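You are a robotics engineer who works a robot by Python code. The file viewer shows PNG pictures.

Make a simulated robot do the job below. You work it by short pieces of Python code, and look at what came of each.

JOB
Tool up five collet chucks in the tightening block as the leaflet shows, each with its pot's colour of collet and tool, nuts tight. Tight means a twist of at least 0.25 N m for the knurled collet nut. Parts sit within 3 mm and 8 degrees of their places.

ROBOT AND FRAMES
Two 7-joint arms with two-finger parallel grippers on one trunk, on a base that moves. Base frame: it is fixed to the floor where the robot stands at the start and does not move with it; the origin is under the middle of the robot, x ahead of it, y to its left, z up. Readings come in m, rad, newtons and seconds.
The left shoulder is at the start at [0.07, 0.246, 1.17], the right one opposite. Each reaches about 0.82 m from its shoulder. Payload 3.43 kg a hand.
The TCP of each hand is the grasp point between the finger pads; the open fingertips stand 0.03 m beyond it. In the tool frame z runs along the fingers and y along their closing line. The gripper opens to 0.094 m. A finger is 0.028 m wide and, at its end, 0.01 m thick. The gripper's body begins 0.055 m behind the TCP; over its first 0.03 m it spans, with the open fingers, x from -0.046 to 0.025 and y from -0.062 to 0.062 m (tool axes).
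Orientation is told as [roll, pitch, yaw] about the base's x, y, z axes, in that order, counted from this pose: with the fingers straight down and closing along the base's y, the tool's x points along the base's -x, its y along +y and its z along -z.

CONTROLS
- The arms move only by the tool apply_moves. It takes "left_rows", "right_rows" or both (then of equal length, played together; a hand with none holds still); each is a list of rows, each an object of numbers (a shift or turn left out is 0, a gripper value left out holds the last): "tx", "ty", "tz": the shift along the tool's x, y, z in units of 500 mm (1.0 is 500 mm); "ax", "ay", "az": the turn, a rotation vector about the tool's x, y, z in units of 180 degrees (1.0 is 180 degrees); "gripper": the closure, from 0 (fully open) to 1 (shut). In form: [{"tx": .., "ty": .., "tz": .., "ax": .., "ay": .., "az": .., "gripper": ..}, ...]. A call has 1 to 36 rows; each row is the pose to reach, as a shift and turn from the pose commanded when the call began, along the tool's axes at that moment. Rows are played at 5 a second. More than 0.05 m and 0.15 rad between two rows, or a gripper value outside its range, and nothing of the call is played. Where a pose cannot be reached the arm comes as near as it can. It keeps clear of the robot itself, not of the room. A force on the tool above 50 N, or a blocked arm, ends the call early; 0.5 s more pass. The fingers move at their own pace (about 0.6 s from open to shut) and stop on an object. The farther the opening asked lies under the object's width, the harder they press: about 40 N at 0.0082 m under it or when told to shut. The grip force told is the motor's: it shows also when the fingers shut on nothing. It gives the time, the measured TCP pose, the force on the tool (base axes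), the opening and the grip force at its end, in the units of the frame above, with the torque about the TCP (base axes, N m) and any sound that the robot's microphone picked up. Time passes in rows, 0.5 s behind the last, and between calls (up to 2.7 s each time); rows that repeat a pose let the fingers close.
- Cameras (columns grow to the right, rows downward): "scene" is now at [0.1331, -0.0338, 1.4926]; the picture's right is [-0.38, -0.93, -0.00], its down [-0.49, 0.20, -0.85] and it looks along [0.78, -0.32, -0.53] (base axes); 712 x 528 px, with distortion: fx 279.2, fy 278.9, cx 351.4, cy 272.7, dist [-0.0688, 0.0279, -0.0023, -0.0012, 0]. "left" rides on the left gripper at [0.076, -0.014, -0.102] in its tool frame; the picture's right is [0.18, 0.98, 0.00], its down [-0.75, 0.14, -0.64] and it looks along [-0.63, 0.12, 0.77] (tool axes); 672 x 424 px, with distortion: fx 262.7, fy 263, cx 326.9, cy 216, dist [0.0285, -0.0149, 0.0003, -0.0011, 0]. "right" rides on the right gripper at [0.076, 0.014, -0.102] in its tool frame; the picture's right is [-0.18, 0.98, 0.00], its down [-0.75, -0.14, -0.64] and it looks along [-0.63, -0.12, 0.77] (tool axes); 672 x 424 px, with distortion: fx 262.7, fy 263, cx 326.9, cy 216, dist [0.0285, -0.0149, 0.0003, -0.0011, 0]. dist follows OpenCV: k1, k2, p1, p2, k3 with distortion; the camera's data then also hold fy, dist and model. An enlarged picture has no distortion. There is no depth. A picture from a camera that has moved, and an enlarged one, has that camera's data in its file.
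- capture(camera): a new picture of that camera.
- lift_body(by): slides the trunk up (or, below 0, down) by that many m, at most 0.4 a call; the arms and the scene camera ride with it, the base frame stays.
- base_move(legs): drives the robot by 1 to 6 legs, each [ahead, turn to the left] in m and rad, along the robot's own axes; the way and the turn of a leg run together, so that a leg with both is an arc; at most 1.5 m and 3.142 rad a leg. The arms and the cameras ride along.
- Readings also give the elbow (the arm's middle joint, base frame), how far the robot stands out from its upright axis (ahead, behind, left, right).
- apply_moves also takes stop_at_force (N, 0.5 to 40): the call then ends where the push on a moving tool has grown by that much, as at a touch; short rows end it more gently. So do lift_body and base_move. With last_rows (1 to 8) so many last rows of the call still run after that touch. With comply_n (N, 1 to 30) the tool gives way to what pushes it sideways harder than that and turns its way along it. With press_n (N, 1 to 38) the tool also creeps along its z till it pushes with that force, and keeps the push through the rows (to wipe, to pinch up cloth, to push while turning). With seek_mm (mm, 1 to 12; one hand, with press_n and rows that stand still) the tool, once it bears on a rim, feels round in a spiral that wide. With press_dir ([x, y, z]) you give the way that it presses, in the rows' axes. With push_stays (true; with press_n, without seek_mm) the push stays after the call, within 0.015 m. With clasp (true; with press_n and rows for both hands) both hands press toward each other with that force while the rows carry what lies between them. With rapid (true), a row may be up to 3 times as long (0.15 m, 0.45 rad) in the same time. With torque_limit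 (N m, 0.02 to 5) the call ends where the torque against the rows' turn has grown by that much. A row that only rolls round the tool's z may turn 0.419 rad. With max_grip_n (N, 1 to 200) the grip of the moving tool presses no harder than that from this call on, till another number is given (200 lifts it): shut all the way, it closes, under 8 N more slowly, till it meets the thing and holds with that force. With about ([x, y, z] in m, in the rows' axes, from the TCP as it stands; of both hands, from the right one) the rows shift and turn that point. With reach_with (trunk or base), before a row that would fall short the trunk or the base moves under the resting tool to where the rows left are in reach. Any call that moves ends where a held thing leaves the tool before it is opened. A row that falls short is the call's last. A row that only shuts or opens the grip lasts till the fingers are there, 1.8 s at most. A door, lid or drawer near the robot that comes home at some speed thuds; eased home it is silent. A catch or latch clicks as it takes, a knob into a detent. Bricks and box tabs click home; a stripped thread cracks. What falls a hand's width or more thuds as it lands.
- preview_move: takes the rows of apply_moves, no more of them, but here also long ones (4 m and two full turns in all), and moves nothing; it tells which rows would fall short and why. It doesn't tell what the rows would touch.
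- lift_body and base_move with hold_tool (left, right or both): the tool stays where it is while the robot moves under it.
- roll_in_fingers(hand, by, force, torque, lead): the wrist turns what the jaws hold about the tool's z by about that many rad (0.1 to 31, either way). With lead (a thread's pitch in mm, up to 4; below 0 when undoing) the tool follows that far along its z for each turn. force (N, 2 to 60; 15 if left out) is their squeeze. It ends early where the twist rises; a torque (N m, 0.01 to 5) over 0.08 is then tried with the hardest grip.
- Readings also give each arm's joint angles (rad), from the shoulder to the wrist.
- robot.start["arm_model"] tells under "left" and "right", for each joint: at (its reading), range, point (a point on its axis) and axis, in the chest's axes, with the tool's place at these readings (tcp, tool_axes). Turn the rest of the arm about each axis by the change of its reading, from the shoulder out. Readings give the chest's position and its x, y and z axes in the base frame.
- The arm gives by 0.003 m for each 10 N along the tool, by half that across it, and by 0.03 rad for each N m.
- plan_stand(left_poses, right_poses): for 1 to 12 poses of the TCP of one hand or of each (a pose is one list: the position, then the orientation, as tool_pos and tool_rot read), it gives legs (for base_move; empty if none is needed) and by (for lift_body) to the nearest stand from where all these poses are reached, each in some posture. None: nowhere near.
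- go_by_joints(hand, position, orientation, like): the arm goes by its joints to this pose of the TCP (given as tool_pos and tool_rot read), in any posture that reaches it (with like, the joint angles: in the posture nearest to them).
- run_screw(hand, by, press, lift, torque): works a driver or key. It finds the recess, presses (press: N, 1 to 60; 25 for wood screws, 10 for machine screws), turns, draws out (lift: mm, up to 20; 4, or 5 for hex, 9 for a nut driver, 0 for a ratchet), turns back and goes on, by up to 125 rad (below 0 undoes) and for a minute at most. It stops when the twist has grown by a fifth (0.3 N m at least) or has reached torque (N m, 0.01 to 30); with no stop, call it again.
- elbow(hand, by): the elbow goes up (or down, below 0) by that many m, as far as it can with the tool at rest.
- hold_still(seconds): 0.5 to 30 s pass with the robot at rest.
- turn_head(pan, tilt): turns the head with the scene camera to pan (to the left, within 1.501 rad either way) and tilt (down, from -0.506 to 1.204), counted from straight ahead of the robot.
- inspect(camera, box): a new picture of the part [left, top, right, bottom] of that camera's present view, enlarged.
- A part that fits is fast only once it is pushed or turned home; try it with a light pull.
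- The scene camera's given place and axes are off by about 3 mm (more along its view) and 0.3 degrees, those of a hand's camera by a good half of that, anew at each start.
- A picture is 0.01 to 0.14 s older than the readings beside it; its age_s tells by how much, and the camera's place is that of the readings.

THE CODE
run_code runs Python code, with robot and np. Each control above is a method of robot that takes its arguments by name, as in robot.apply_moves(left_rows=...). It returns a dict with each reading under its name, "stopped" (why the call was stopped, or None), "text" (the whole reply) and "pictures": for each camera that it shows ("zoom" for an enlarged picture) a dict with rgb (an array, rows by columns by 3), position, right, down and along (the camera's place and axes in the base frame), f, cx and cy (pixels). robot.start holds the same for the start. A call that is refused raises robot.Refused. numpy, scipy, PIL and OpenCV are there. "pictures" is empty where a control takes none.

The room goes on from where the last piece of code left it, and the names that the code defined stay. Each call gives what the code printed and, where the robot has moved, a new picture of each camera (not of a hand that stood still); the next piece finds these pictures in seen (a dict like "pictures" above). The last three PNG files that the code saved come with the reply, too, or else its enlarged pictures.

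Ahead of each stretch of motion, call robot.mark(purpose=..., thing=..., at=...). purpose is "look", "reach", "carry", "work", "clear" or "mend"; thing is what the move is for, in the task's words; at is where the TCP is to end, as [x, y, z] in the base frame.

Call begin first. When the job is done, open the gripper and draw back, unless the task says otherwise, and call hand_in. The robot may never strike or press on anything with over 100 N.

Request:
begin()

```text
The code runs in /workdir/runs/start0.
clock: 0.0
left_tool_pos: [0.541, 0.1233, 1.1898]
left_tool_rot: [-0.001, -0.001, -0.001]
left_wrist_force: [-0.5, -0.4, 0.6]
left_torque: [-0.02, 0.01, 0.0]
left_width: 0.0941
left_grasp_force: 0.0
left_joint angles: [2.658, 0.03, 0.396, 1.323, 0.29, -1.653, 0.881]
left_elbow: [0.2286, 0.2453, 1.4136]
right_tool_pos: [0.3825, -0.6026, 1.1728]
right_tool_rot: [0.0, 0.001, 0.001]
right_wrist_force: [-0.2, 1.2, 0.6]
right_torque: [0.0, 0.02, -0.01]
right_width: 0.094
right_grasp_force: 0.0
right_joint angles: [2.67, 0.157, -1.005, 1.433, 0.794, -1.59, -0.588]
right_elbow: [0.2111, -0.3159, 1.4139]
trunk travel left (down, up): [-0.75, 0.09]
robot x, y, heading: [0.0012, -0.001, 0.0]
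stands out: [0.601, 0.272, 0.309, 0.663]
chest position: [-0.0004, -0.0004, 1.1705]
chest axes: [[1.0, 0.0, -0.0001], [0.0, 1.0, 0.0001], [0.0001, -0.0001, 1.0]]
head pan, tilt: [-0.386, 0.564]
at 0 s; pictures: scene, right, left
```

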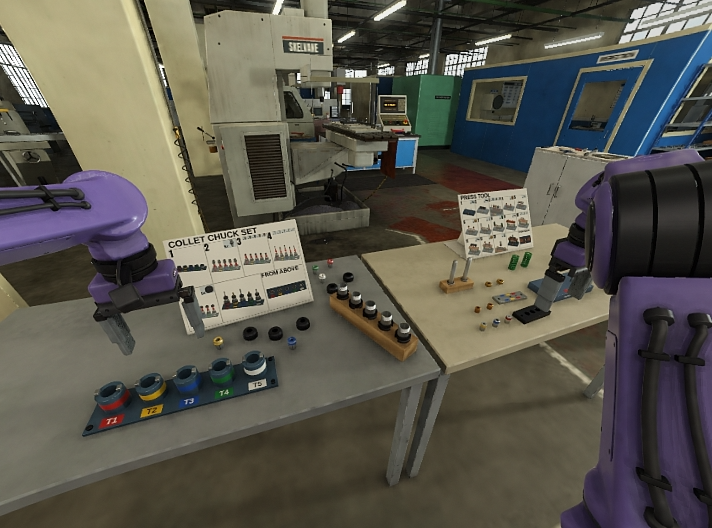

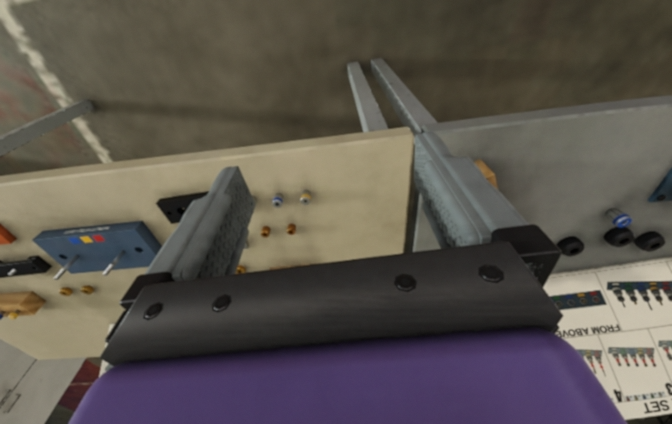

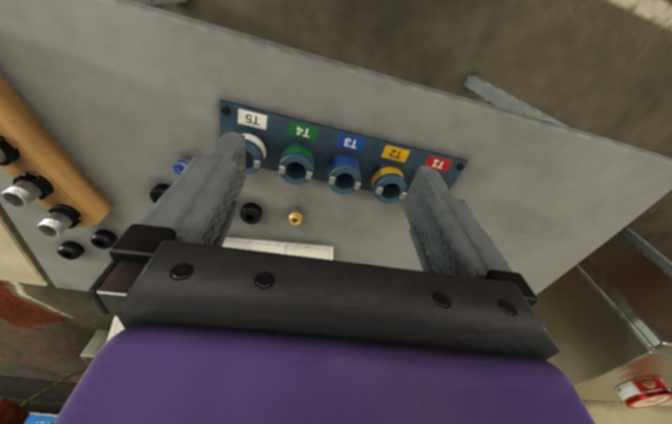

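```python
import numpy as np
from PIL import Image
print(robot.start.keys())
for k,v in robot.start['pictures'].items():
    print(k, {a:(b if a!='rgb' else b.shape) for a,b in v.items()})
r=robot.inspect(camera='scene', box=[160,215,320,340])
z=r['pictures']['zoom']; print({a:(b if a!='rgb' else b.shape) for a,b in z.items()})
r=robot.inspect(camera='scene', box=[200,250,440,380])
r=robot.inspect(camera='scene', box=[70,325,300,450])
```

```text
dict_keys(['stopped', 'text', 'clock', 'left_tool_pos', 'left_tool_rot', 'left_wrist_force', 'left_torque', 'left_width', 'left_grasp_force', 'left_joint angles', 'left_elbow', 'right_tool_pos', 'right_tool_rot', 'right_wrist_force', 'right_torque', 'right_width', 'right_grasp_force', 'right_joint angles', 'right_elbow', 'trunk travel left (down, up)', 'robot x, y, heading', 'stands out', 'chest position', 'chest axes', 'head pan, tilt', 'pictures', 'arm_model'])
scene {'position': array([ 0.1331, -0.0338,  1.4926]), 'right': array([-3.756e-01, -9.268e-01, -1.000e-04]), 'down': array([-0.495 ,  0.2007, -0.8454]), 'along': array([ 0.7835, -0.3175, -0.5342]), 'f': 279.2, 'cx': 351.4, 'cy': 272.7, 'fy': 278.9, 'dist': array([-0.0688,  0.0279, -0.0023, -0.0012,  0.    ]), 'model': 'radial', 'age_s': 0.041, 'rgb': (528, 712, 3)}
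right {'position': array([ 0.305 , -0.588 ,  1.2753]), 'right': array([1.852e-01, 9.827e-01, 3.000e-04]), 'down': array([ 0.7532, -0.1421,  0.6422]), 'along': array([ 0.6311, -0.1187, -0.7665]), 'f': 262.7, 'cx': 326.9, 'cy': 216.0, 'fy': 263.0, 'dist': array([ 0.0285, -0.0149,  0.0003, -0.0011,  0.    ]), 'model': 'radial', 'age_s': 0.03, 'rgb': (424, 672, 3)}
left {'position': array([0.4651, 0.1104, 1.2915]), 'right': array([-0.1839,  0.983 ,  0.001 ]), 'down': array([0.7536, 0.1403, 0.6422]), 'along': array([ 0.6311,  0.1189, -0.7666]), 'f': 262.7, 'cx': 326.9, 'cy': 216.0, 'fy': 263.0, 'dist': array([ 0.0285, -0.0149,  0.0003, -0.0011,  0.    ]), 'model': 'radial', 'age_s': 0.02, 'rgb': (424, 672, 3)}
{'position': array([ 0.1331, -0.0338,  1.4926]), 'right': array([-3.756e-01, -9.268e-01, -1.000e-04]), 'down': array([-0.495 ,  0.2007, -0.8454]), 'along': array([ 0.7835, -0.3175, -0.5342]), 'f': 1141.1, 'cx': 822.5, 'cy': 240.8, 'age_s': 0.041, 'rgb': (526, 712, 3)}
at 0 s; pictures: 002_zoom.png, 003_zoom.png, 004_zoom.png
```

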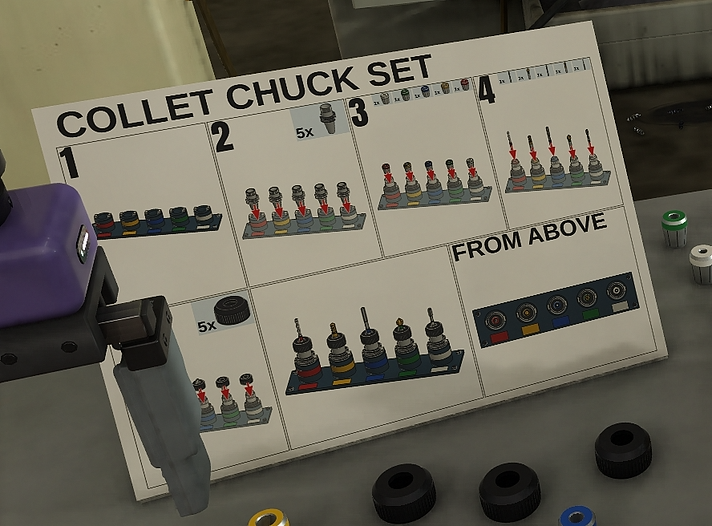

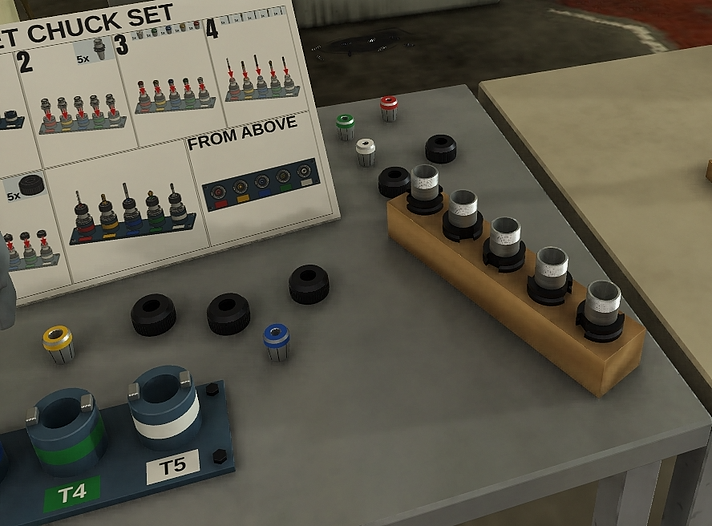

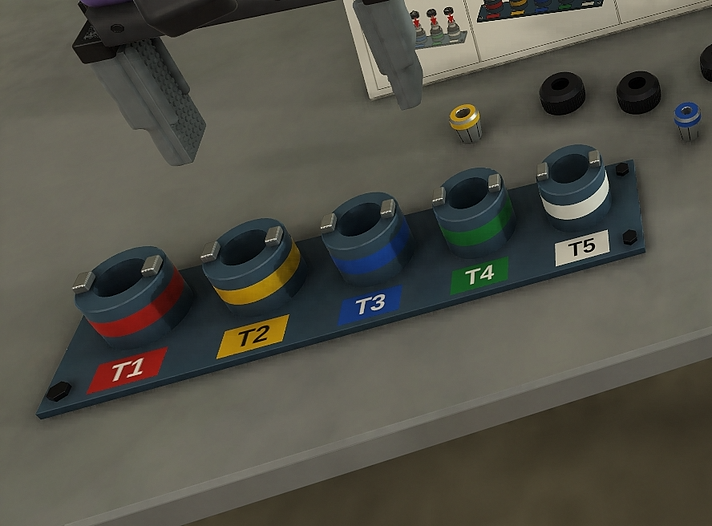

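```python
r=robot.inspect(camera='scene', box=[232,220,302,275])
r=robot.inspect(camera='scene', box=[195,265,275,325])
r=robot.inspect(camera='scene', box=[165,228,245,288])
```

```text
at 0 s; pictures: 005_zoom.png, 006_zoom.png, 007_zoom.png
```

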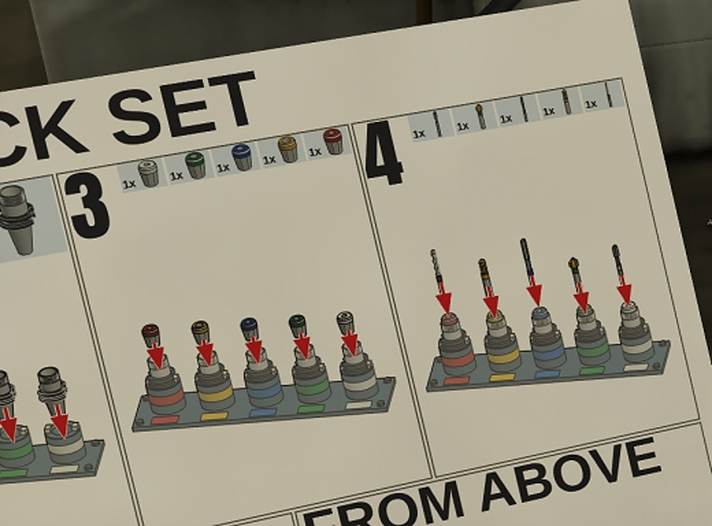

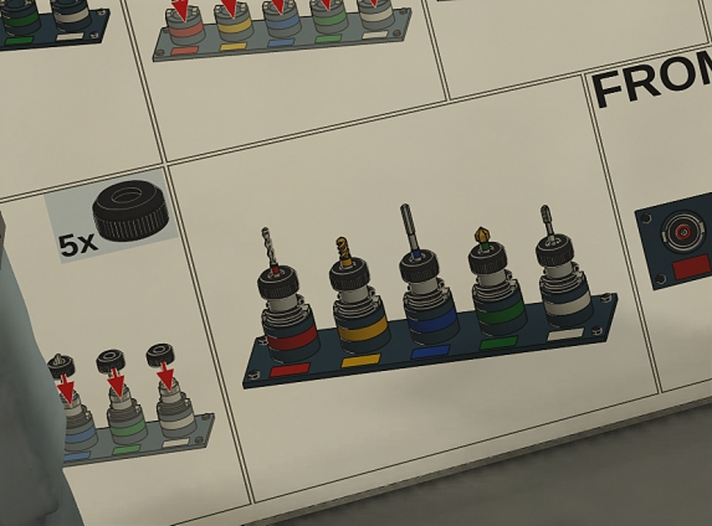

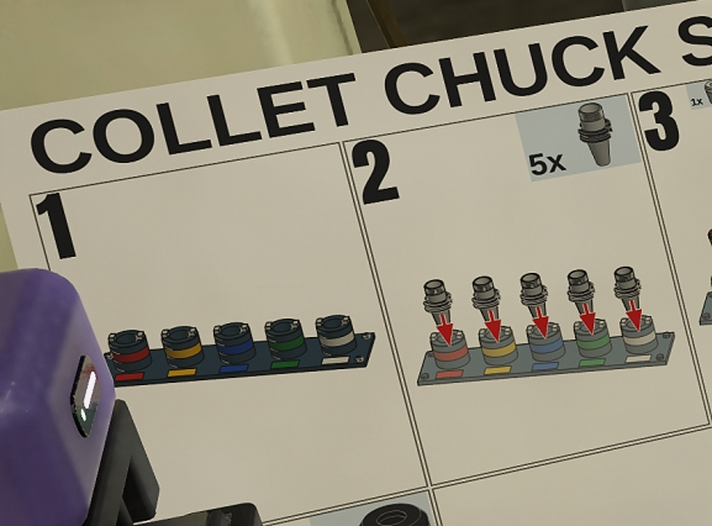

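```python
r=robot.inspect(camera='scene', box=[0,260,240,440])
r=robot.inspect(camera='scene', box=[420,170,620,340])
r=robot.inspect(camera='scene', box=[250,260,320,312])
```

```text
at 0 s; pictures: 008_zoom.png, 009_zoom.png, 010_zoom.png
```

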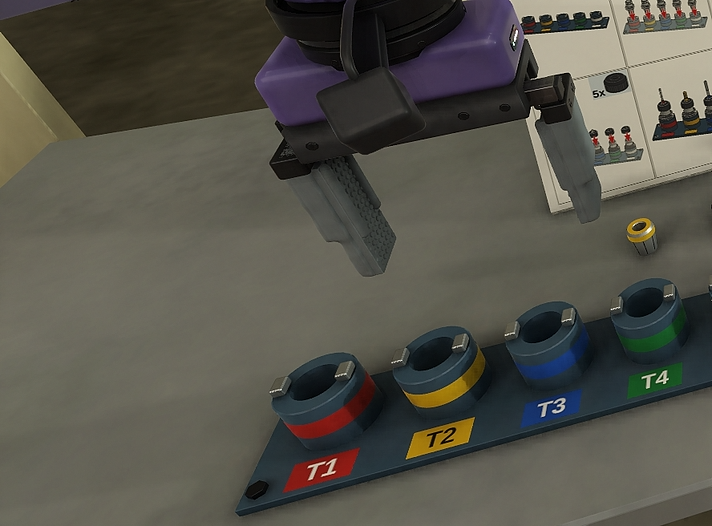

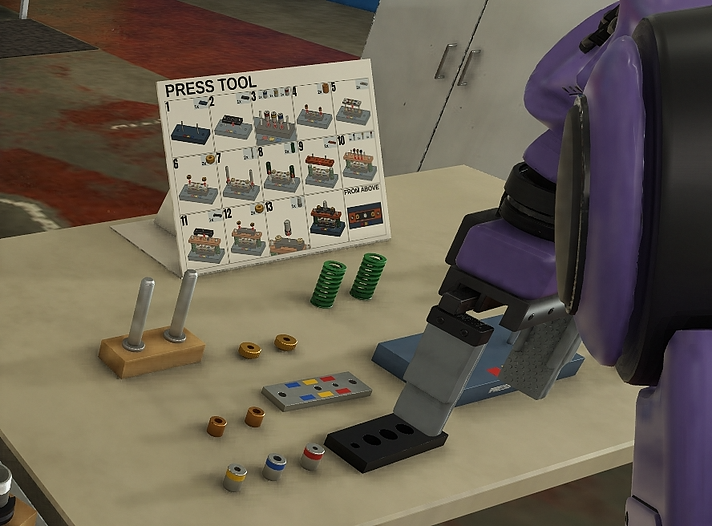

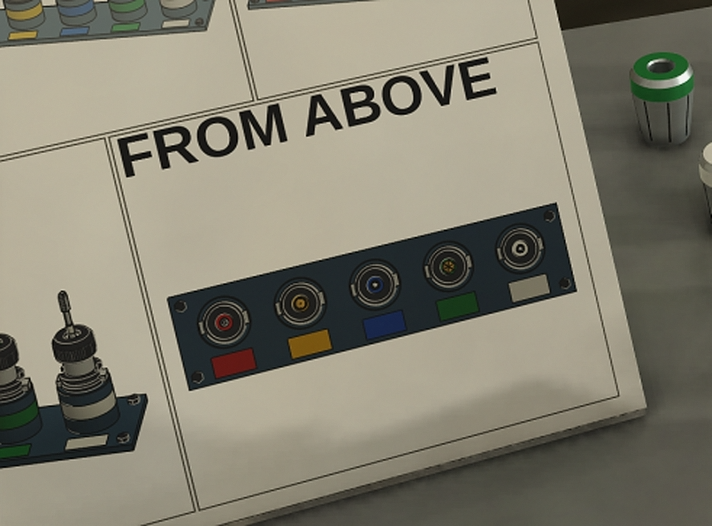

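```python
r=robot.inspect(camera='left', box=[0,60,336,330])
r=robot.inspect(camera='left', box=[336,60,672,330])
r=robot.inspect(camera='right', box=[400,100,672,424])
```

```text
at 0 s; pictures: 011_zoom.png, 012_zoom.png, 013_zoom.png
```

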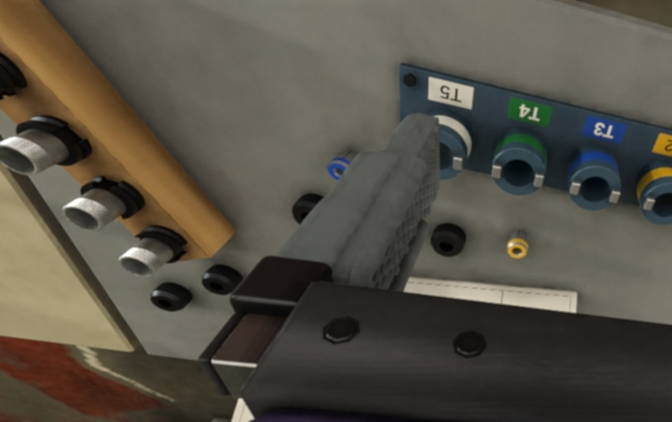

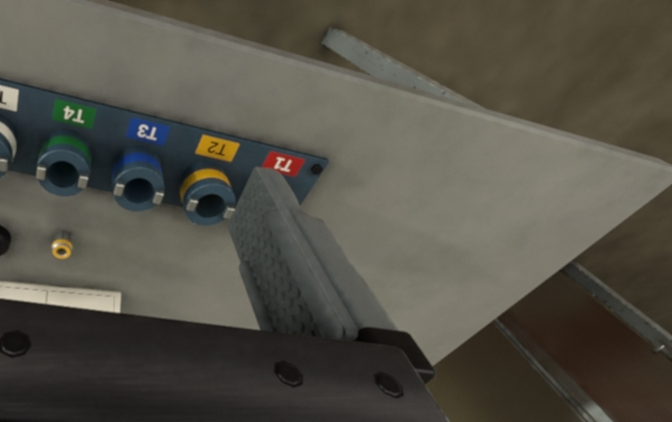

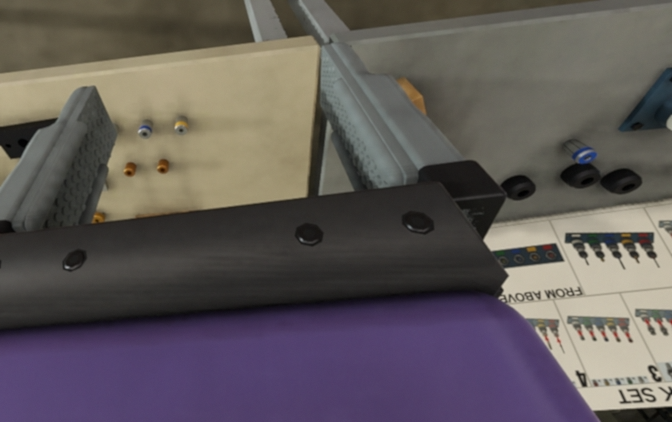

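```python
import cv2, numpy as np
from scipy.spatial.transform import Rotation as Rot
np.set_printoptions(precision=4, suppress=True)
def ray(p,u,v):
    if 'dist' in p and p.get('dist') is not None:
        K=np.array([[p['f'],0,p['cx']],[0,p.get('fy',p['f']),p['cy']],[0,0,1]])
        x,y=cv2.undistortPointsIter(np.array([[[u,v]]],float),K,np.array(p['dist'],float),None,None,(3,100,1e-9))[0,0]
    else:
        x=(u-p['cx'])/p['f']; y=(v-p['cy'])/p['f']
    d=x*np.array(p['right'])+y*np.array(p['down'])+np.array(p['along'])
    return np.array(p['position'],float), d/np.linalg.norm(d)
def onz(p,u,v,z):
    o,d=ray(p,u,v); return o+d*(z-o[2])/d[2]
def proj(p,X):
    X=np.atleast_2d(np.array(X,float))-np.array(p['position'])
    c=np.stack([X@p['right'],X@p['down'],X@p['along']],1)
    if 'dist' in p and p.get('dist') is not None:
        K=np.array([[p['f'],0,p['cx']],[0,p.get('fy',p['f']),p['cy']],[0,0,1]])
        return cv2.projectPoints(c,np.zeros(3),np.zeros(3),K,np.array(p['dist'],float))[0][:,0]
    return np.stack([p['f']*c[:,0]/c[:,2]+p['cx'],p['f']*c[:,1]/c[:,2]+p['cy']],1)
def tri(obs):
    A=np.zeros((3,3));b=np.zeros(3);rs=[]
    for p,u,v in obs:
        o,d=ray(p,u,v);M=np.eye(3)-np.outer(d,d);A+=M;b+=M@o;rs.append((o,M))
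    X=np.linalg.solve(A,b)
    return X,[float(np.linalg.norm(M@(X-o))) for o,M in rs]
S0=robot.start['pictures']
print('yellow',tri([(S0['scene'],217.5,340),(S0['left'],295,218)]))
print('corner',tri([(S0['scene'],279,386),(S0['left'],220,99)]))
print('blue',tri([(S0['scene'],292,340),(S0['right'],623,220)]))
print(robot.start['arm_model'])
```

```text
yellow (array([0.7944, 0.1106, 0.9112]), [0.00022823339076046177, 0.0002282333907603259])
corner (array([ 0.6169, -0.0275,  0.8626]), [0.0006870239328304629, 0.0006870239328303906])
blue (array([ 0.7373, -0.0908,  0.8906]), [0.0004581298389255146, 0.0004581298389253633])
{'left': {'at': [2.65866, 0.0295, 0.39654, 1.32296, 0.28903, -1.65318, 0.88069], 'range': [[-1.15192, 2.96706], [-0.40143, 2.56563], [-2.56563, 2.56563], [0.03491, 2.51327], [-2.86234, 2.86234], [-2.86234, 2.86234], [-3.00197, 3.00197]], 'point': [[0.0698, 0.1772, 0.0001], [0.0698, 0.2464, 0.0], [0.1102, 0.249, 0.0769], [0.2286, 0.2436, 0.244], [0.3335, 0.2079, 0.2523], [0.5406, 0.1244, 0.2095], [0.5407, 0.1244, 0.1545]], 'axis': [[0.0, -1.0, 0.0001], [-0.8857, 0.0001, 0.4643], [-0.4641, -0.0296, -0.8853], [0.3295, 0.922, -0.2035], [-0.9109, 0.3671, 0.1882], [-0.6679, -0.5512, 0.5001], [-0.0003, 0.0003, 1.0]], 'slides': [False, False, False, False, False, False, False], 'tcp': [0.5407, 0.1244, 0.0195], 'tool_axes': [[-1.0, -0.0001, -0.0003], [-0.0001, 1.0, -0.0003], [0.0003, -0.0003, -1.0]]}, 'right': {'at': [2.67088, 0.15708, -1.00601, 1.43274, 0.79447, -1.58965, -0.58887], 'range': [[-1.15192, 2.96706], [-0.40143, 2.56563], [-2.56563, 2.56563], [0.03491, 2.51327], [-2.86234, 2.86234], [-2.86234, 2.86234], [-3.00197, 3.00197]], 'point': [[0.0698, -0.1769, 0.0001], [0.0698, -0.2461, 0.0001], [0.1087, -0.2597, 0.0766], [0.2119, -0.3161, 0.2443], [0.2741,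 -0.408, 0.2464], [0.3821, -0.6009, 0.1928], [0.3821, -0.6009, 0.1378]], 'axis': [[0.0, -1.0, 0.0001], [0.8913, -0.0001, -0.4534], [0.4478, -0.1563, 0.8804], [0.7908, 0.5286, -0.3084], [0.4748, -0.8479, -0.2358], [-0.4809, -0.7201, -0.5002], [0.0003, -0.0001, -1.0]], 'slides': [False, False, False, False, False, False, False], 'tcp': [0.3822, -0.6009, 0.0028], 'tool_axes': [[-1.0, 0.0001, -0.0003], [0.0001, 1.0, -0.0001], [0.0003, -0.0001, -1.0]]}}
at 0 s; pictures: none, as the robot has not moved
```

```python
sc=S0['scene']
for n,(u,v) in dict(tc_fr=(441,369),tc_br=(358,256),tc_bl=(26,306),leaf_l=(187,335),leaf_r=(314,301),rack1=(403,361),rack2=(330,304),blockl=(82,436),blockr=(279,386),red=(331,267),green=(316,275),white=(322,281),nut=(348,282)).items():
    print(n,onz(sc,u,v,0.86))
robot.mark(purpose='look',thing='tools',at=[0.541,0.1233,1.1898])
r=robot.turn_head(pan=0.9,tilt=0.55)
print(r['text'])
```

```text
tc_fr [ 0.5033 -0.452   0.86  ]
tc_br [ 1.1852 -0.4935  0.86  ]
tc_bl [1.2906 0.7837 0.86  ]
leaf_l [0.9114 0.2154 0.86  ]
leaf_r [ 0.9323 -0.21    0.86  ]
rack1 [ 0.5689 -0.3689  0.86  ]
rack2 [ 0.8938 -0.2588  0.86  ]
blockl [0.6476 0.4092 0.86  ]
blockr [ 0.6182 -0.027   0.86  ]
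red [ 1.1379 -0.3445  0.86  ]
green [ 1.0998 -0.2655  0.86  ]
white [ 1.0472 -0.2757  0.86  ]
nut [ 1.001  -0.3707  0.86  ]
clock: 1.9
left_tool_pos: [0.541, 0.1233, 1.1898]
left_tool_rot: [-0.001, -0.001, -0.001]
left_wrist_force: [-0.6, 0.3, -0.5]
left_torque: [0.01, -0.01, 0.01]
left_width: 0.0941
left_grasp_force: 0.1
left_joint angles: [2.658, 0.03, 0.396, 1.323, 0.29, -1.653, 0.881]
left_elbow: [0.2286, 0.2453, 1.4136]
right_tool_pos: [0.3825, -0.6026, 1.1728]
right_tool_rot: [0.0, 0.001, 0.001]
right_wrist_force: [0.9, -0.7, 0.5]
right_torque: [-0.01, 0.01, -0.05]
right_width: 0.094
right_grasp_force: 0.1
right_joint angles: [2.67, 0.157, -1.005, 1.433, 0.794, -1.59, -0.588]
right_elbow: [0.2111, -0.3159, 1.4139]
trunk travel left (down, up): [-0.75, 0.09]
robot x, y, heading: [0.0012, -0.001, 0.0]
stands out: [0.601, 0.272, 0.309, 0.663]
chest position: [-0.0004, -0.0004, 1.1705]
chest axes: [[1.0, 0.0, -0.0001], [0.0, 1.0, 0.0001], [0.0001, -0.0001, 1.0]]
head pan, tilt: [0.899, 0.552]
at 2 s; pictures: scene
```

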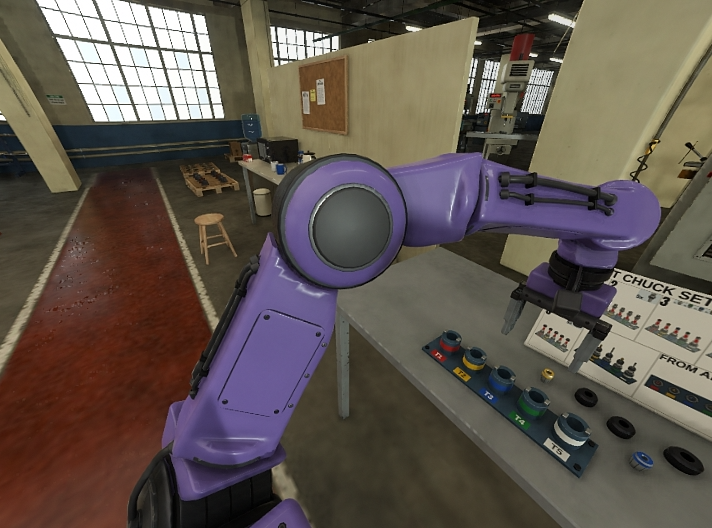

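```python
PICS={}
def zoom(cam,box,name=None):
    z=robot.inspect(camera=cam,box=[int(b) for b in box])['pictures']['zoom']
    if name: PICS[name]=z
    return z
robot.mark(purpose='look',thing='collet chucks and tightening block',at=[0.541,0.1233,1.1898])
r=robot.turn_head(pan=-0.1,tilt=0.8)
PICS['sc1']=r['pictures']['scene']
print({a:b for a,b in PICS['sc1'].items() if a!='rgb'})
```

```text
Traceback (most recent call last):
  File "code7", line 9, in <module>
    PICS['sc1']=r['pictures']['scene']
                ~~~~~~~~~~~~~^^^^^^^^^
KeyError: 'scene'
at 4 s; pictures: scene
```

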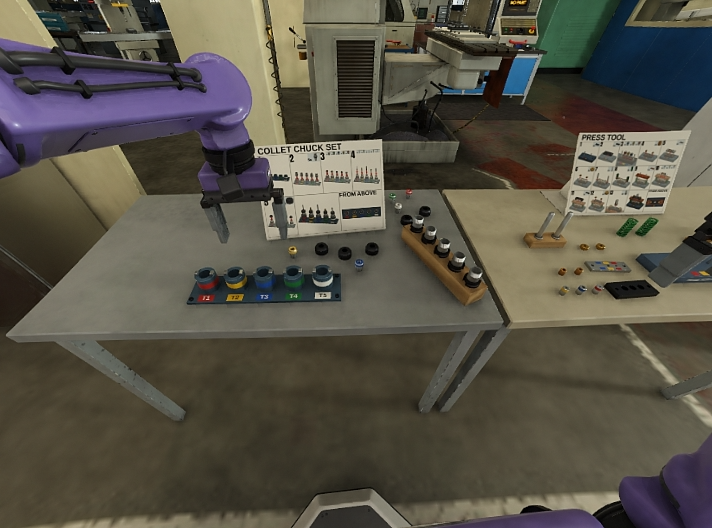

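```python
PICS['sc1']=seen['scene']
print({a:b for a,b in PICS['sc1'].items() if a!='rgb'})
z=zoom('scene',[180,220,350,330],'blk1')
z=zoom('scene',[380,205,510,310],'rack1')
z=zoom('scene',[280,175,440,290],'parts1')
```

```text
{'position': array([ 0.1306, -0.008 ,  1.4725]), 'right': array([-0.0967, -0.9953, -0.0001]), 'down': array([-0.7129,  0.0694, -0.6978]), 'along': array([ 0.6945, -0.0674, -0.7163]), 'f': 279.2, 'cx': 351.4, 'cy': 272.7, 'fy': 278.9, 'dist': array([-0.0688,  0.0279, -0.0023, -0.0012,  0.    ]), 'model': 'radial', 'age_s': 0.021}
at 4 s; pictures: 018_zoom.png, 019_zoom.png, 020_zoom.png
```

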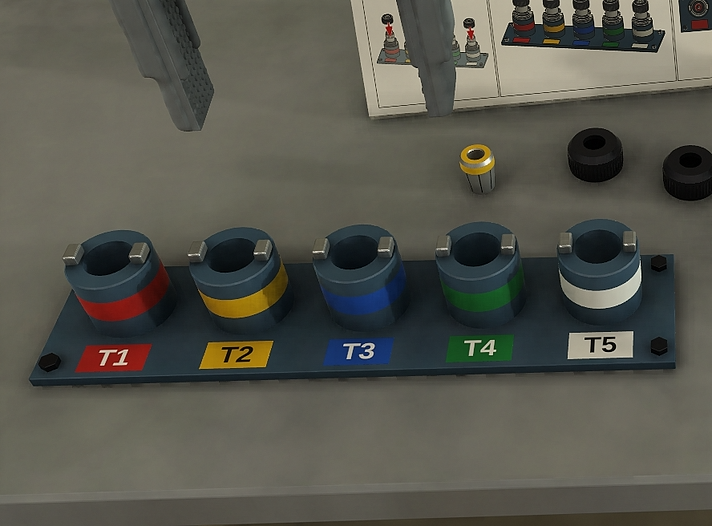

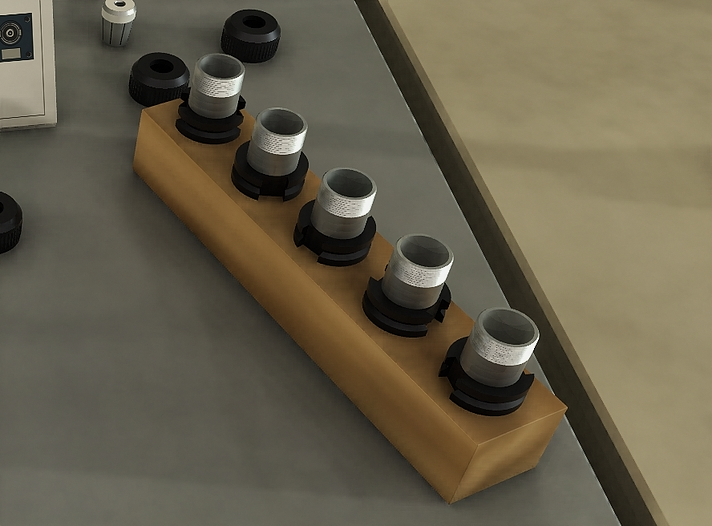

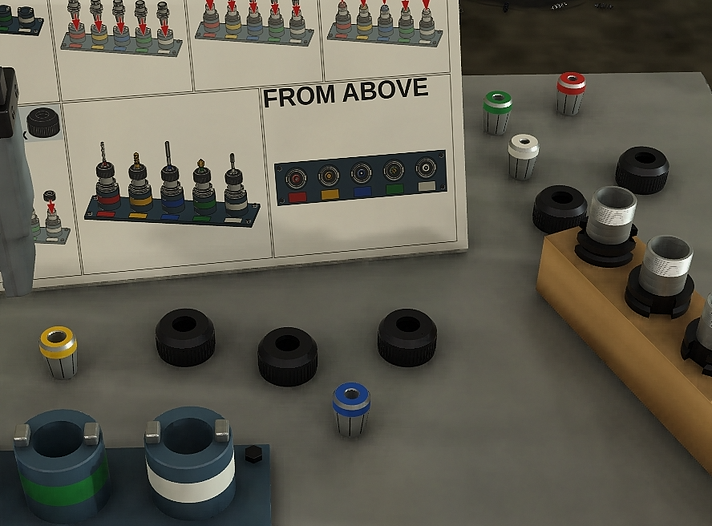

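```python
z=zoom('scene',[275,255,345,307],'p45s')
z=zoom('left',[215,90,375,200],'p45l')
z=zoom('scene',[185,255,255,307],'p12s')
```

```text
at 4 s; pictures: 021_zoom.png, 022_zoom.png, 023_zoom.png
```

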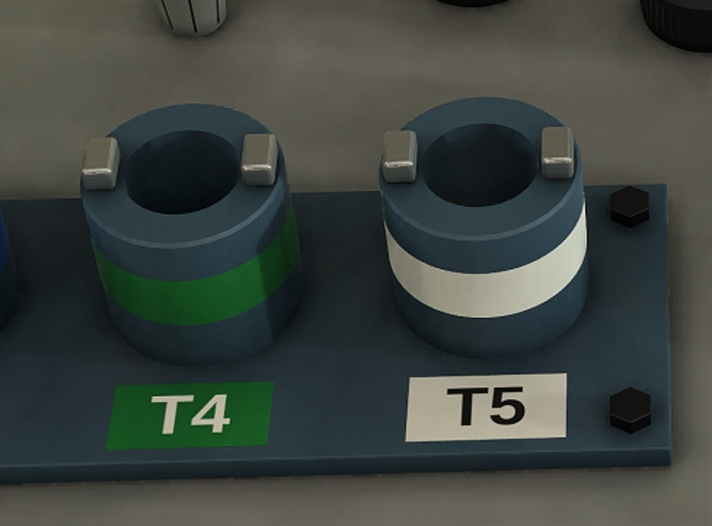

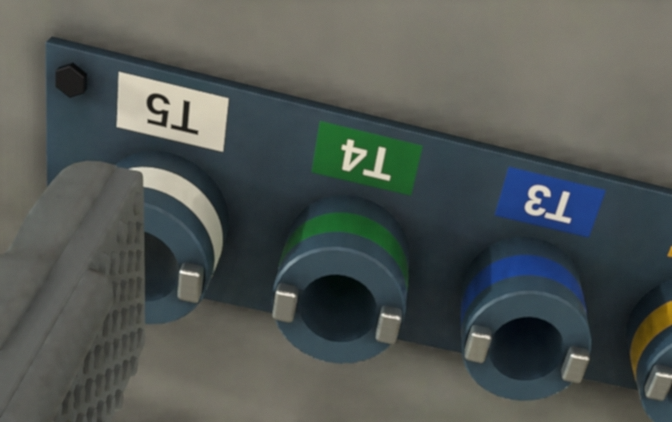

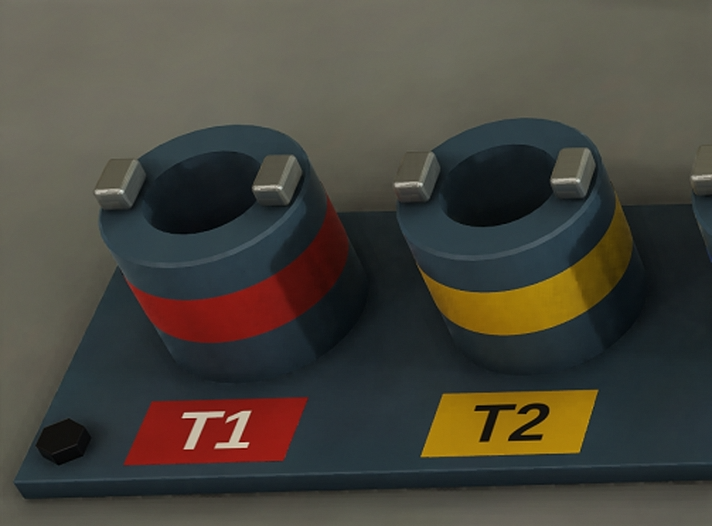

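```python
z=zoom('scene',[432,245,502,297],'h12s')
z=zoom('scene',[398,210,468,262],'h345s')
z=zoom('left',[0,125,130,265],'h345l')
```

```text
at 4 s; pictures: 024_zoom.png, 025_zoom.png, 026_zoom.png
```

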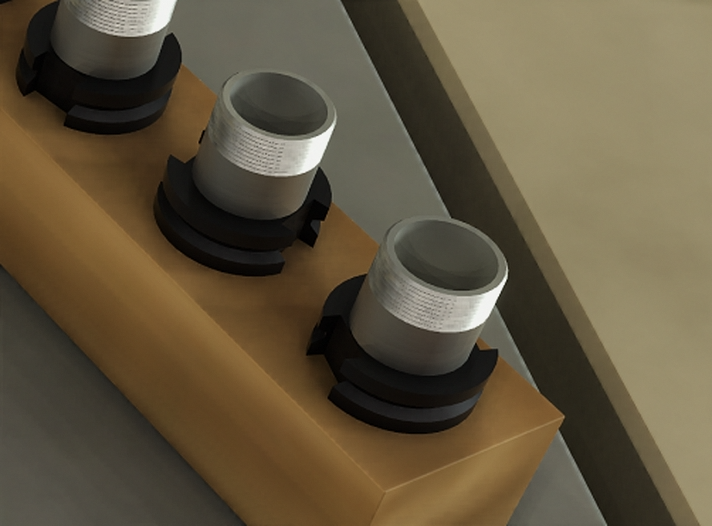

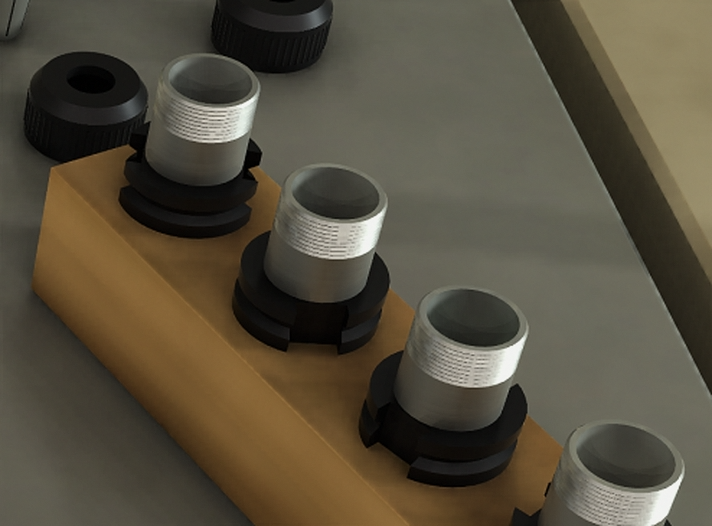

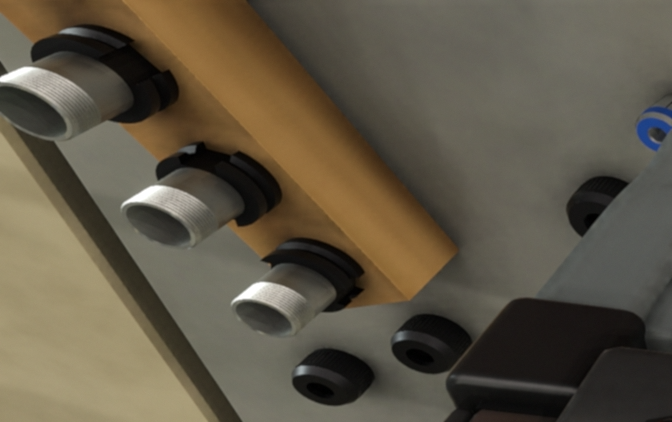

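```python
P=PICS
def T(name,*obs):
    X,e=tri([(P[n],u,v) for n,u,v in obs]); print(name,X,np.round(np.array(e)*1000,2)); return X
T('T5 label corners',('p45s',406,442),('p45l',229,98))
T('',('p45s',566,437),('p45l',118,71))
T('',('p45s',567,373),('p45l',116,126))
T('',('p45s',410,377),('p45l',223,152))
T('T4 lab',('p45s',106,449),('p45l',423,146))
T('',('p45s',269,444),('p45l',319,121))
T('bolt',('p45s',630,404),('p45l',70,80))
T('T4 hole',('p45s',182,172),('p45l',338,308))
T('T4 keyL',('p45s',100,152),('p45l',389,327))
T('T4 keyR',('p45s',260,149),('p45l',285,305))
T('T5 keyL',('p45s',400,146),('p45l',190,286))
T('h3 top',('h345s',473,318),('h345l',25,110))
T('h4 top',('h345s',335,193),('h345l',157,224))
T('h5 top',('h345s',210,79),('h345l',262,317))
T('rack corner top',('h345s',51,168),('h345l',410,299))
T('rack corner bot',('h345s',34,288),('h345l',459,251))
T('nut',('h345s',91,79),('h345l',421,356))
```

```text
T5 label corners [0.627  0.0455 0.8668] [0.74 0.74]
 [0.6236 0.0013 0.8683] [0.99 0.99]
 [ 0.6465 -0.0001  0.8685] [1.04 1.04]
 [0.6503 0.0441 0.8671] [0.9 0.9]
T4 lab [0.6324 0.1277 0.8668] [0.74 0.74]
 [0.6296 0.0831 0.8671] [0.74 0.74]
bolt [ 0.6288 -0.0167  0.8737] [0.66 0.66]
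T4 hole [0.6866 0.1019 0.9184] [0.8 0.8]
T4 keyL [0.6865 0.1233 0.9278] [0.1 0.1]
T4 keyR [0.685  0.0801 0.9263] [0.05 0.05]
T5 keyL [0.6837 0.0417 0.9253] [0.28 0.28]
h3 top [ 0.7291 -0.3396  0.9606] [1.47 1.47]
h4 top [ 0.7913 -0.3174  0.9602] [1.1 1.1]
h5 top [ 0.8522 -0.2947  0.9612] [0.87 0.87]
rack corner top [ 0.8743 -0.2546  0.9133] [0.99 0.99]
rack corner bot [ 0.8774 -0.2567  0.8601] [1.68 1.68]
nut [ 0.9625 -0.2934  0.8858] [0.77 0.77]
at 4 s; pictures: none, as the robot has not moved
```

```python
from PIL import ImageDraw
def rect(p,c,half,z,res=0.0002,gain=1.0,gamma=1.0,grid=0.01):
    # top view, x up, y left
    n=int(2*half/res)
    xs=c[0]+half-(np.arange(n)+0.5)*res; ys=c[1]+half-(np.arange(n)+0.5)*res
    X,Y=np.meshgrid(xs,ys,indexing='ij')
    uv=proj(p,np.stack([X.ravel(),Y.ravel(),np.full(X.size,z)],1)).reshape(n,n,2).astype(np.float32)
    im=cv2.remap(np.ascontiguousarray(p['rgb']),uv[...,0],uv[...,1],cv2.INTER_CUBIC)
    im=np.clip(255*gain*(im/255.)**gamma,0,255).astype(np.uint8)
    return im
def circ(c,r,z=None,n=90):
    a=np.linspace(0,2*np.pi,n); z=c[2] if z is None else z
    return np.stack([c[0]+r*np.cos(a),c[1]+r*np.sin(a),np.full(n,z)],1)
def overlay(p,curves,fn=None,scale=1.5,gamma=0.7,crop=None):
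    im=(255*(p['rgb']/255.)**gamma).astype(np.uint8)
    im=cv2.resize(im,None,fx=scale,fy=scale,interpolation=cv2.INTER_CUBIC)
    for cv_ in curves:
        col=(255,0,0)
        if isinstance(cv_,tuple): cv_,col=cv_
        uv=(proj(p,cv_)+0.5)*scale-0.5
        cv2.polylines(im,[np.round(uv*16).astype(np.int32)],False,col,1,cv2.LINE_AA,4)
    if crop is not None:
        l,t,r_,b=[int(x*scale) for x in crop]; im=im[max(t,0):b,max(l,0):r_]
    if fn: Image.fromarray(im).save(fn)
    return im
from scipy.optimize import least_squares
from scipy.ndimage import map_coordinates, gaussian_filter
def edge_score(p,pts,nrm,sig=1.0,key='_g'):
    if key not in p: p[key]=np.stack([gaussian_filter(p['rgb'][...,i].astype(float),sig) for i in range(3)],-1)
    g=p[key]
    a=proj(p,pts); b=proj(p,pts+nrm*1e-4); d=b-a; d/=np.linalg.norm(d,axis=1)[:,None]+1e-12
    f=lambda q:np.stack([map_coordinates(g[...,i],[q[:,1],q[:,0]],order=1,mode='nearest') for i in range(3)],1)
    return np.linalg.norm(np.sqrt(f(a+d*1.2)+1)-np.sqrt(f(a-d*1.2)+1),axis=1)
H=[onz(P['h12s'],445,255,0.9605),onz(P['h12s'],279,104,0.9605),onz(P['h345s'],473,318,0.9605),onz(P['h345s'],335,193,0.9605),onz(P['h345s'],210,79,0.9605)]
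H=np.array(H);print(H, np.linalg.norm(np.diff(H,axis=0),axis=1))
POT=np.array([onz(P['p12s'],207,190,0.918),onz(P['p12s'],498,185,0.918),onz(P['blk1'],354,252,0.918),onz(P['p45s'],182,172,0.918),onz(P['p45s'],480,165,0.918)])
print(POT,np.linalg.norm(np.diff(POT,axis=0),axis=1))
cs=[]
for h in H: cs+= [circ(h,0.016),(circ(h,0.023,0.928),(0,255,0)),(circ(h,0.023,0.9135),(0,255,255))]
overlay(P['h12s'],cs,'a.png');overlay(P['h345s'],cs,'b.png')
cs=[]
for h in POT: cs+= [circ(h,0.016),(circ(h,0.028),(0,255,0))]
overlay(P['p45s'],cs,'c.png')
```

```text
[[ 0.6037 -0.3821  0.9605]
 [ 0.6653 -0.3605  0.9605]
 [ 0.727  -0.3385  0.9605]
 [ 0.7892 -0.3164  0.9605]
 [ 0.8517 -0.2945  0.9605]] [0.0653 0.0655 0.0659 0.0663]
[[0.7029 0.3489 0.918 ]
 [0.6969 0.2674 0.918 ]
 [0.692  0.1853 0.918 ]
 [0.6864 0.1026 0.918 ]
 [0.6812 0.0206 0.918 ]] [0.0816 0.0823 0.0828 0.0823]
at 4 s; pictures: a.png, b.png, c.png
```

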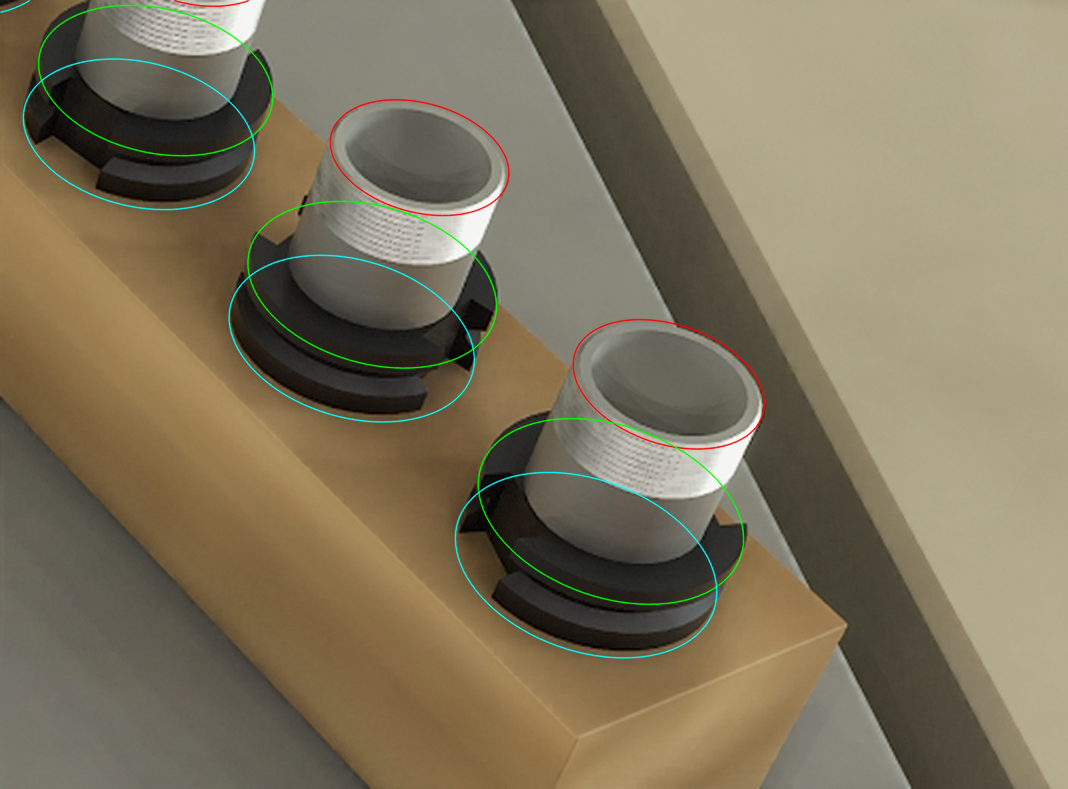

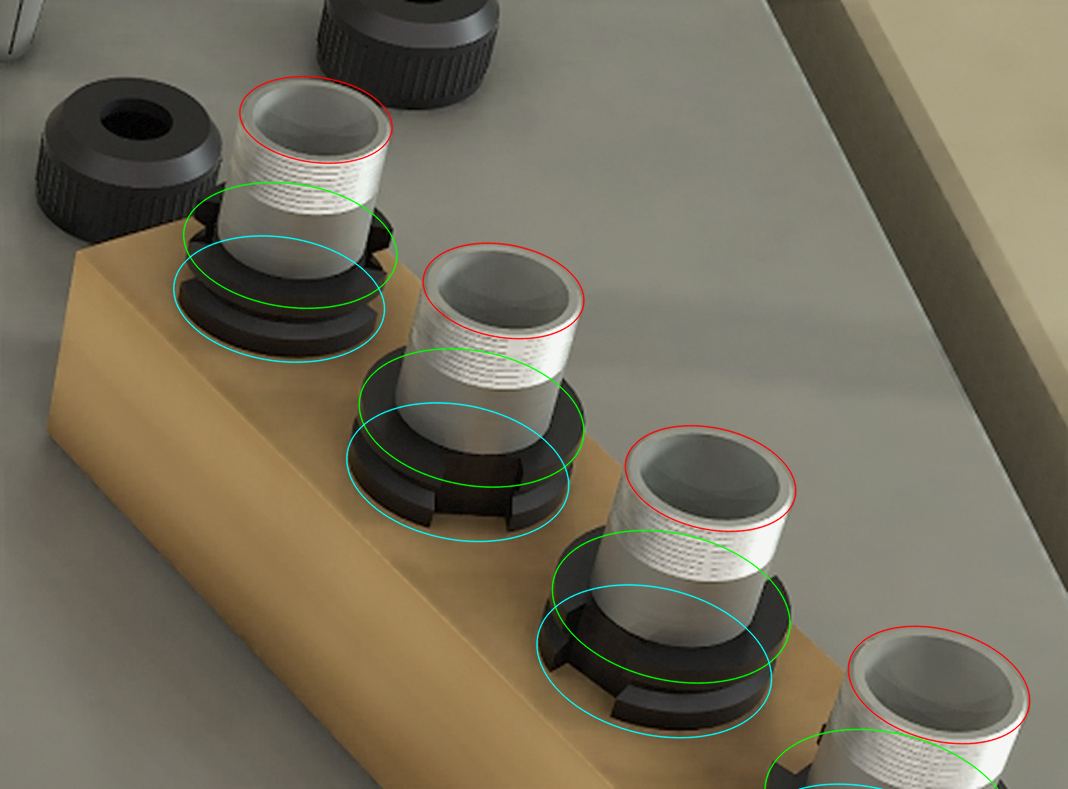

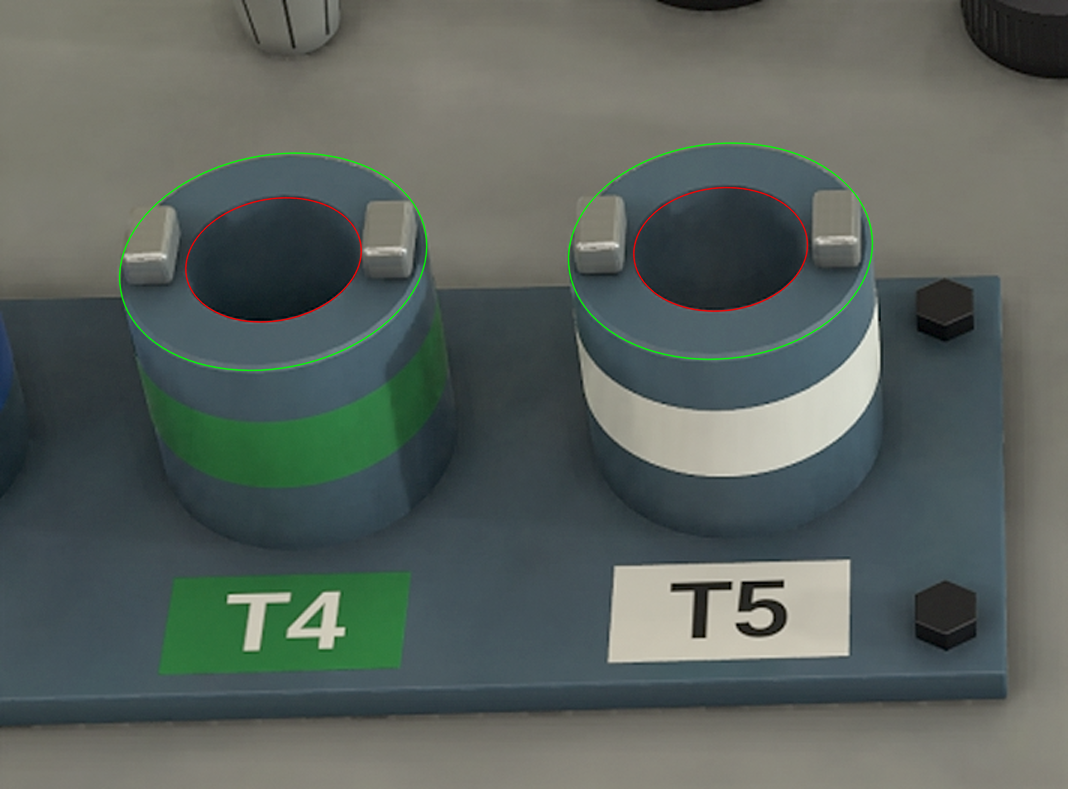

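```python
def ang(p,u,v,z,c):
    X=onz(p,u,v,z)-c; return np.degrees(np.arctan2(X[1],X[0])), np.hypot(X[0],X[1])
zl=0.9155;zt=0.929
print('H1',ang(P['h12s'],328,397,zl,H[0]),ang(P['h12s'],306,353,zl,H[0]),ang(P['h12s'],497,349,zt,H[0]))
print('H2',ang(P['h12s'],282,272,zl,H[1]),ang(P['h12s'],314,246,zl,H[1]),ang(P['h12s'],168,156,zt,H[1]))
print('H3',ang(P['h345s'],408,477,zl,H[2]),ang(P['h345s'],369,447,zl,H[2]),ang(P['h345s'],519,384,zt,H[2]))
print('H4',ang(P['h345s'],287,351,zl,H[3]),ang(P['h345s'],338,354,zl,H[3]))
print('H5',ang(P['h345s'],122,199,zl,H[4]),ang(P['h345s'],250,219,zl,H[4]),ang(P['h345s'],262,155,zt,H[4]))
def flange(c,a,z,R=0.023,w=0.008,rin=0.0163):
    b=np.arcsin(w/R); pts=[]
    for k in (0,np.pi):
        t=np.linspace(b,np.pi-b,30)+k
        pts+=list(np.stack([R*np.cos(t),R*np.sin(t)],1))
        s=-1 if k==0 else 1
        pts+=[[s*rin,-s*w],[s*rin,s*w]]
    pts.append(pts[0]); pts=np.array(pts); ca,sa=np.cos(a),np.sin(a)
    return np.stack([c[0]+ca*pts[:,0]-sa*pts[:,1],c[1]+sa*pts[:,0]+ca*pts[:,1],np.full(len(pts),z)],1)
for k in [(84,189),(112,189),(88,137),(113,137)]: print(onz(P['p45s'],*k,0.918 if k[1]>150 else 0.926)-POT[3])
print(np.degrees(np.arctan2(*(POT[0]-POT[4])[[1,0]])))
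```

```text
H1 (np.float64(110.36919401321727), np.float64(0.022737624307110904)) (np.float64(68.18861934277135), np.float64(0.02277871627464219)) (np.float64(-106.93672544157835), np.float64(0.023296799658918142))
H2 (np.float64(-165.9921335110014), np.float64(0.02277290849328511)) (np.float64(-124.72670863732671), np.float64(0.022563015621374232)) (np.float64(52.57051825083667), np.float64(0.02348241404335152))
H3 (np.float64(140.30352759913987), np.float64(0.02289218453088188)) (np.float64(99.14328951036224), np.float64(0.02235705719308752)) (np.float64(-77.66610713541418), np.float64(0.024330691647174708))
H4 (np.float64(149.18139094902665), np.float64(0.023041323161238313)) (np.float64(-171.12897795850682), np.float64(0.023006134683029776))
H5 (np.float64(92.74166819217432), np.float64(0.022026882615133928)) (np.float64(-132.51676007648481), np.float64(0.023236625201079702)) (np.float64(-89.0548908148483), np.float64(0.023149426775636243))
[-0.004   0.0265  0.    ]
[-0.0047  0.0188  0.    ]
[0.0081 0.0249 0.008 ]
[0.0075 0.018  0.008 ]
86.21415118899162
at 4 s; pictures: none, as the robot has not moved
```

```python
SLOT=np.array([90,34,120.5,169,70.]); KEY=86.2
sc=P['sc1']
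bl=onz(P['blk1'],371,117,0.86); br=onz(P['parts1'],468,252,0.86); print(bl,br,np.linalg.norm(bl-br))
for z in [1.0,1.05,1.08,1.1,1.12,1.15]:
    a=onz(S0['scene'],163,240,z); b=onz(S0['scene'],296,219,z); print(z,a,b,np.linalg.norm(a-b))
pp=P['parts1']
COL={k:onz(pp,u,v,0.894) for k,(u,v) in dict(yellow=(57,337),blue=(351,393),white=(523,143),green=(497,97),red=(571,78)).items()}
print(COL)
NUT=[onz(pp,u,v,0.885) for u,v in [(184,323),(287,342),(407,323),(561,198),(645,158)]]
print(np.array(NUT))
for n,(u,v) in dict(fl=(7,335),fr=(504,321),bl=(141,195),br=(439,189),t2fl=(511,322),t2bl=(443,190)).items(): print(n,onz(sc,u,v,0.86))
print('leg',onz(sc,177,421,0),onz(sc,424,412,0),onz(sc,444,412,0))
```

```text
[0.9116 0.211  0.86  ] [ 0.9288 -0.2102  0.86  ] 0.4215688040116564
1.0 [1.3856 0.3064 1.    ] [ 1.3998 -0.2619  1.    ] 0.5684980944500567
1.05 [1.2585 0.2719 1.05  ] [ 1.2712 -0.2387  1.05  ] 0.5107942683792024
1.08 [1.1822 0.2512 1.08  ] [ 1.1941 -0.2248  1.08  ] 0.47617197273668965
1.1 [1.1313 0.2374 1.1   ] [ 1.1427 -0.2156  1.1   ] 0.45309044230834794
1.12 [1.0805 0.2236 1.12  ] [ 1.0912 -0.2063  1.12  ] 0.4300089118800062
1.15 [1.0042 0.2028 1.15  ] [ 1.0141 -0.1924  1.15  ] 0.39538661623749377
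{'yellow': array([0.8141, 0.113 , 0.894 ]), 'blue': array([ 0.7356, -0.0903,  0.894 ]), 'white': array([ 1.0324, -0.2744,  0.894 ]), 'green': array([ 1.1098, -0.2672,  0.894 ]), 'red': array([ 1.1364, -0.3421,  0.894 ])}
[[ 0.8315  0.0223  0.885 ]
 [ 0.803  -0.0516  0.885 ]
 [ 0.8156 -0.1414  0.885 ]
 [ 0.9613 -0.2921  0.885 ]
 [ 1.013  -0.3782  0.885 ]]
fl [0.5828 0.8399 0.86  ]
fr [ 0.5048 -0.454   0.86  ]
bl [1.2843 0.8049 0.86  ]
br [ 1.1983 -0.499   0.86  ]
t2fl [ 0.4996 -0.4716  0.86  ]
t2bl [ 1.1884 -0.5139  0.86  ]
leg [0.6148 0.8137 0.    ] [ 0.5473 -0.4156  0.    ] [ 0.5357 -0.5163  0.    ]
at 4 s; pictures: none, as the robot has not moved
```

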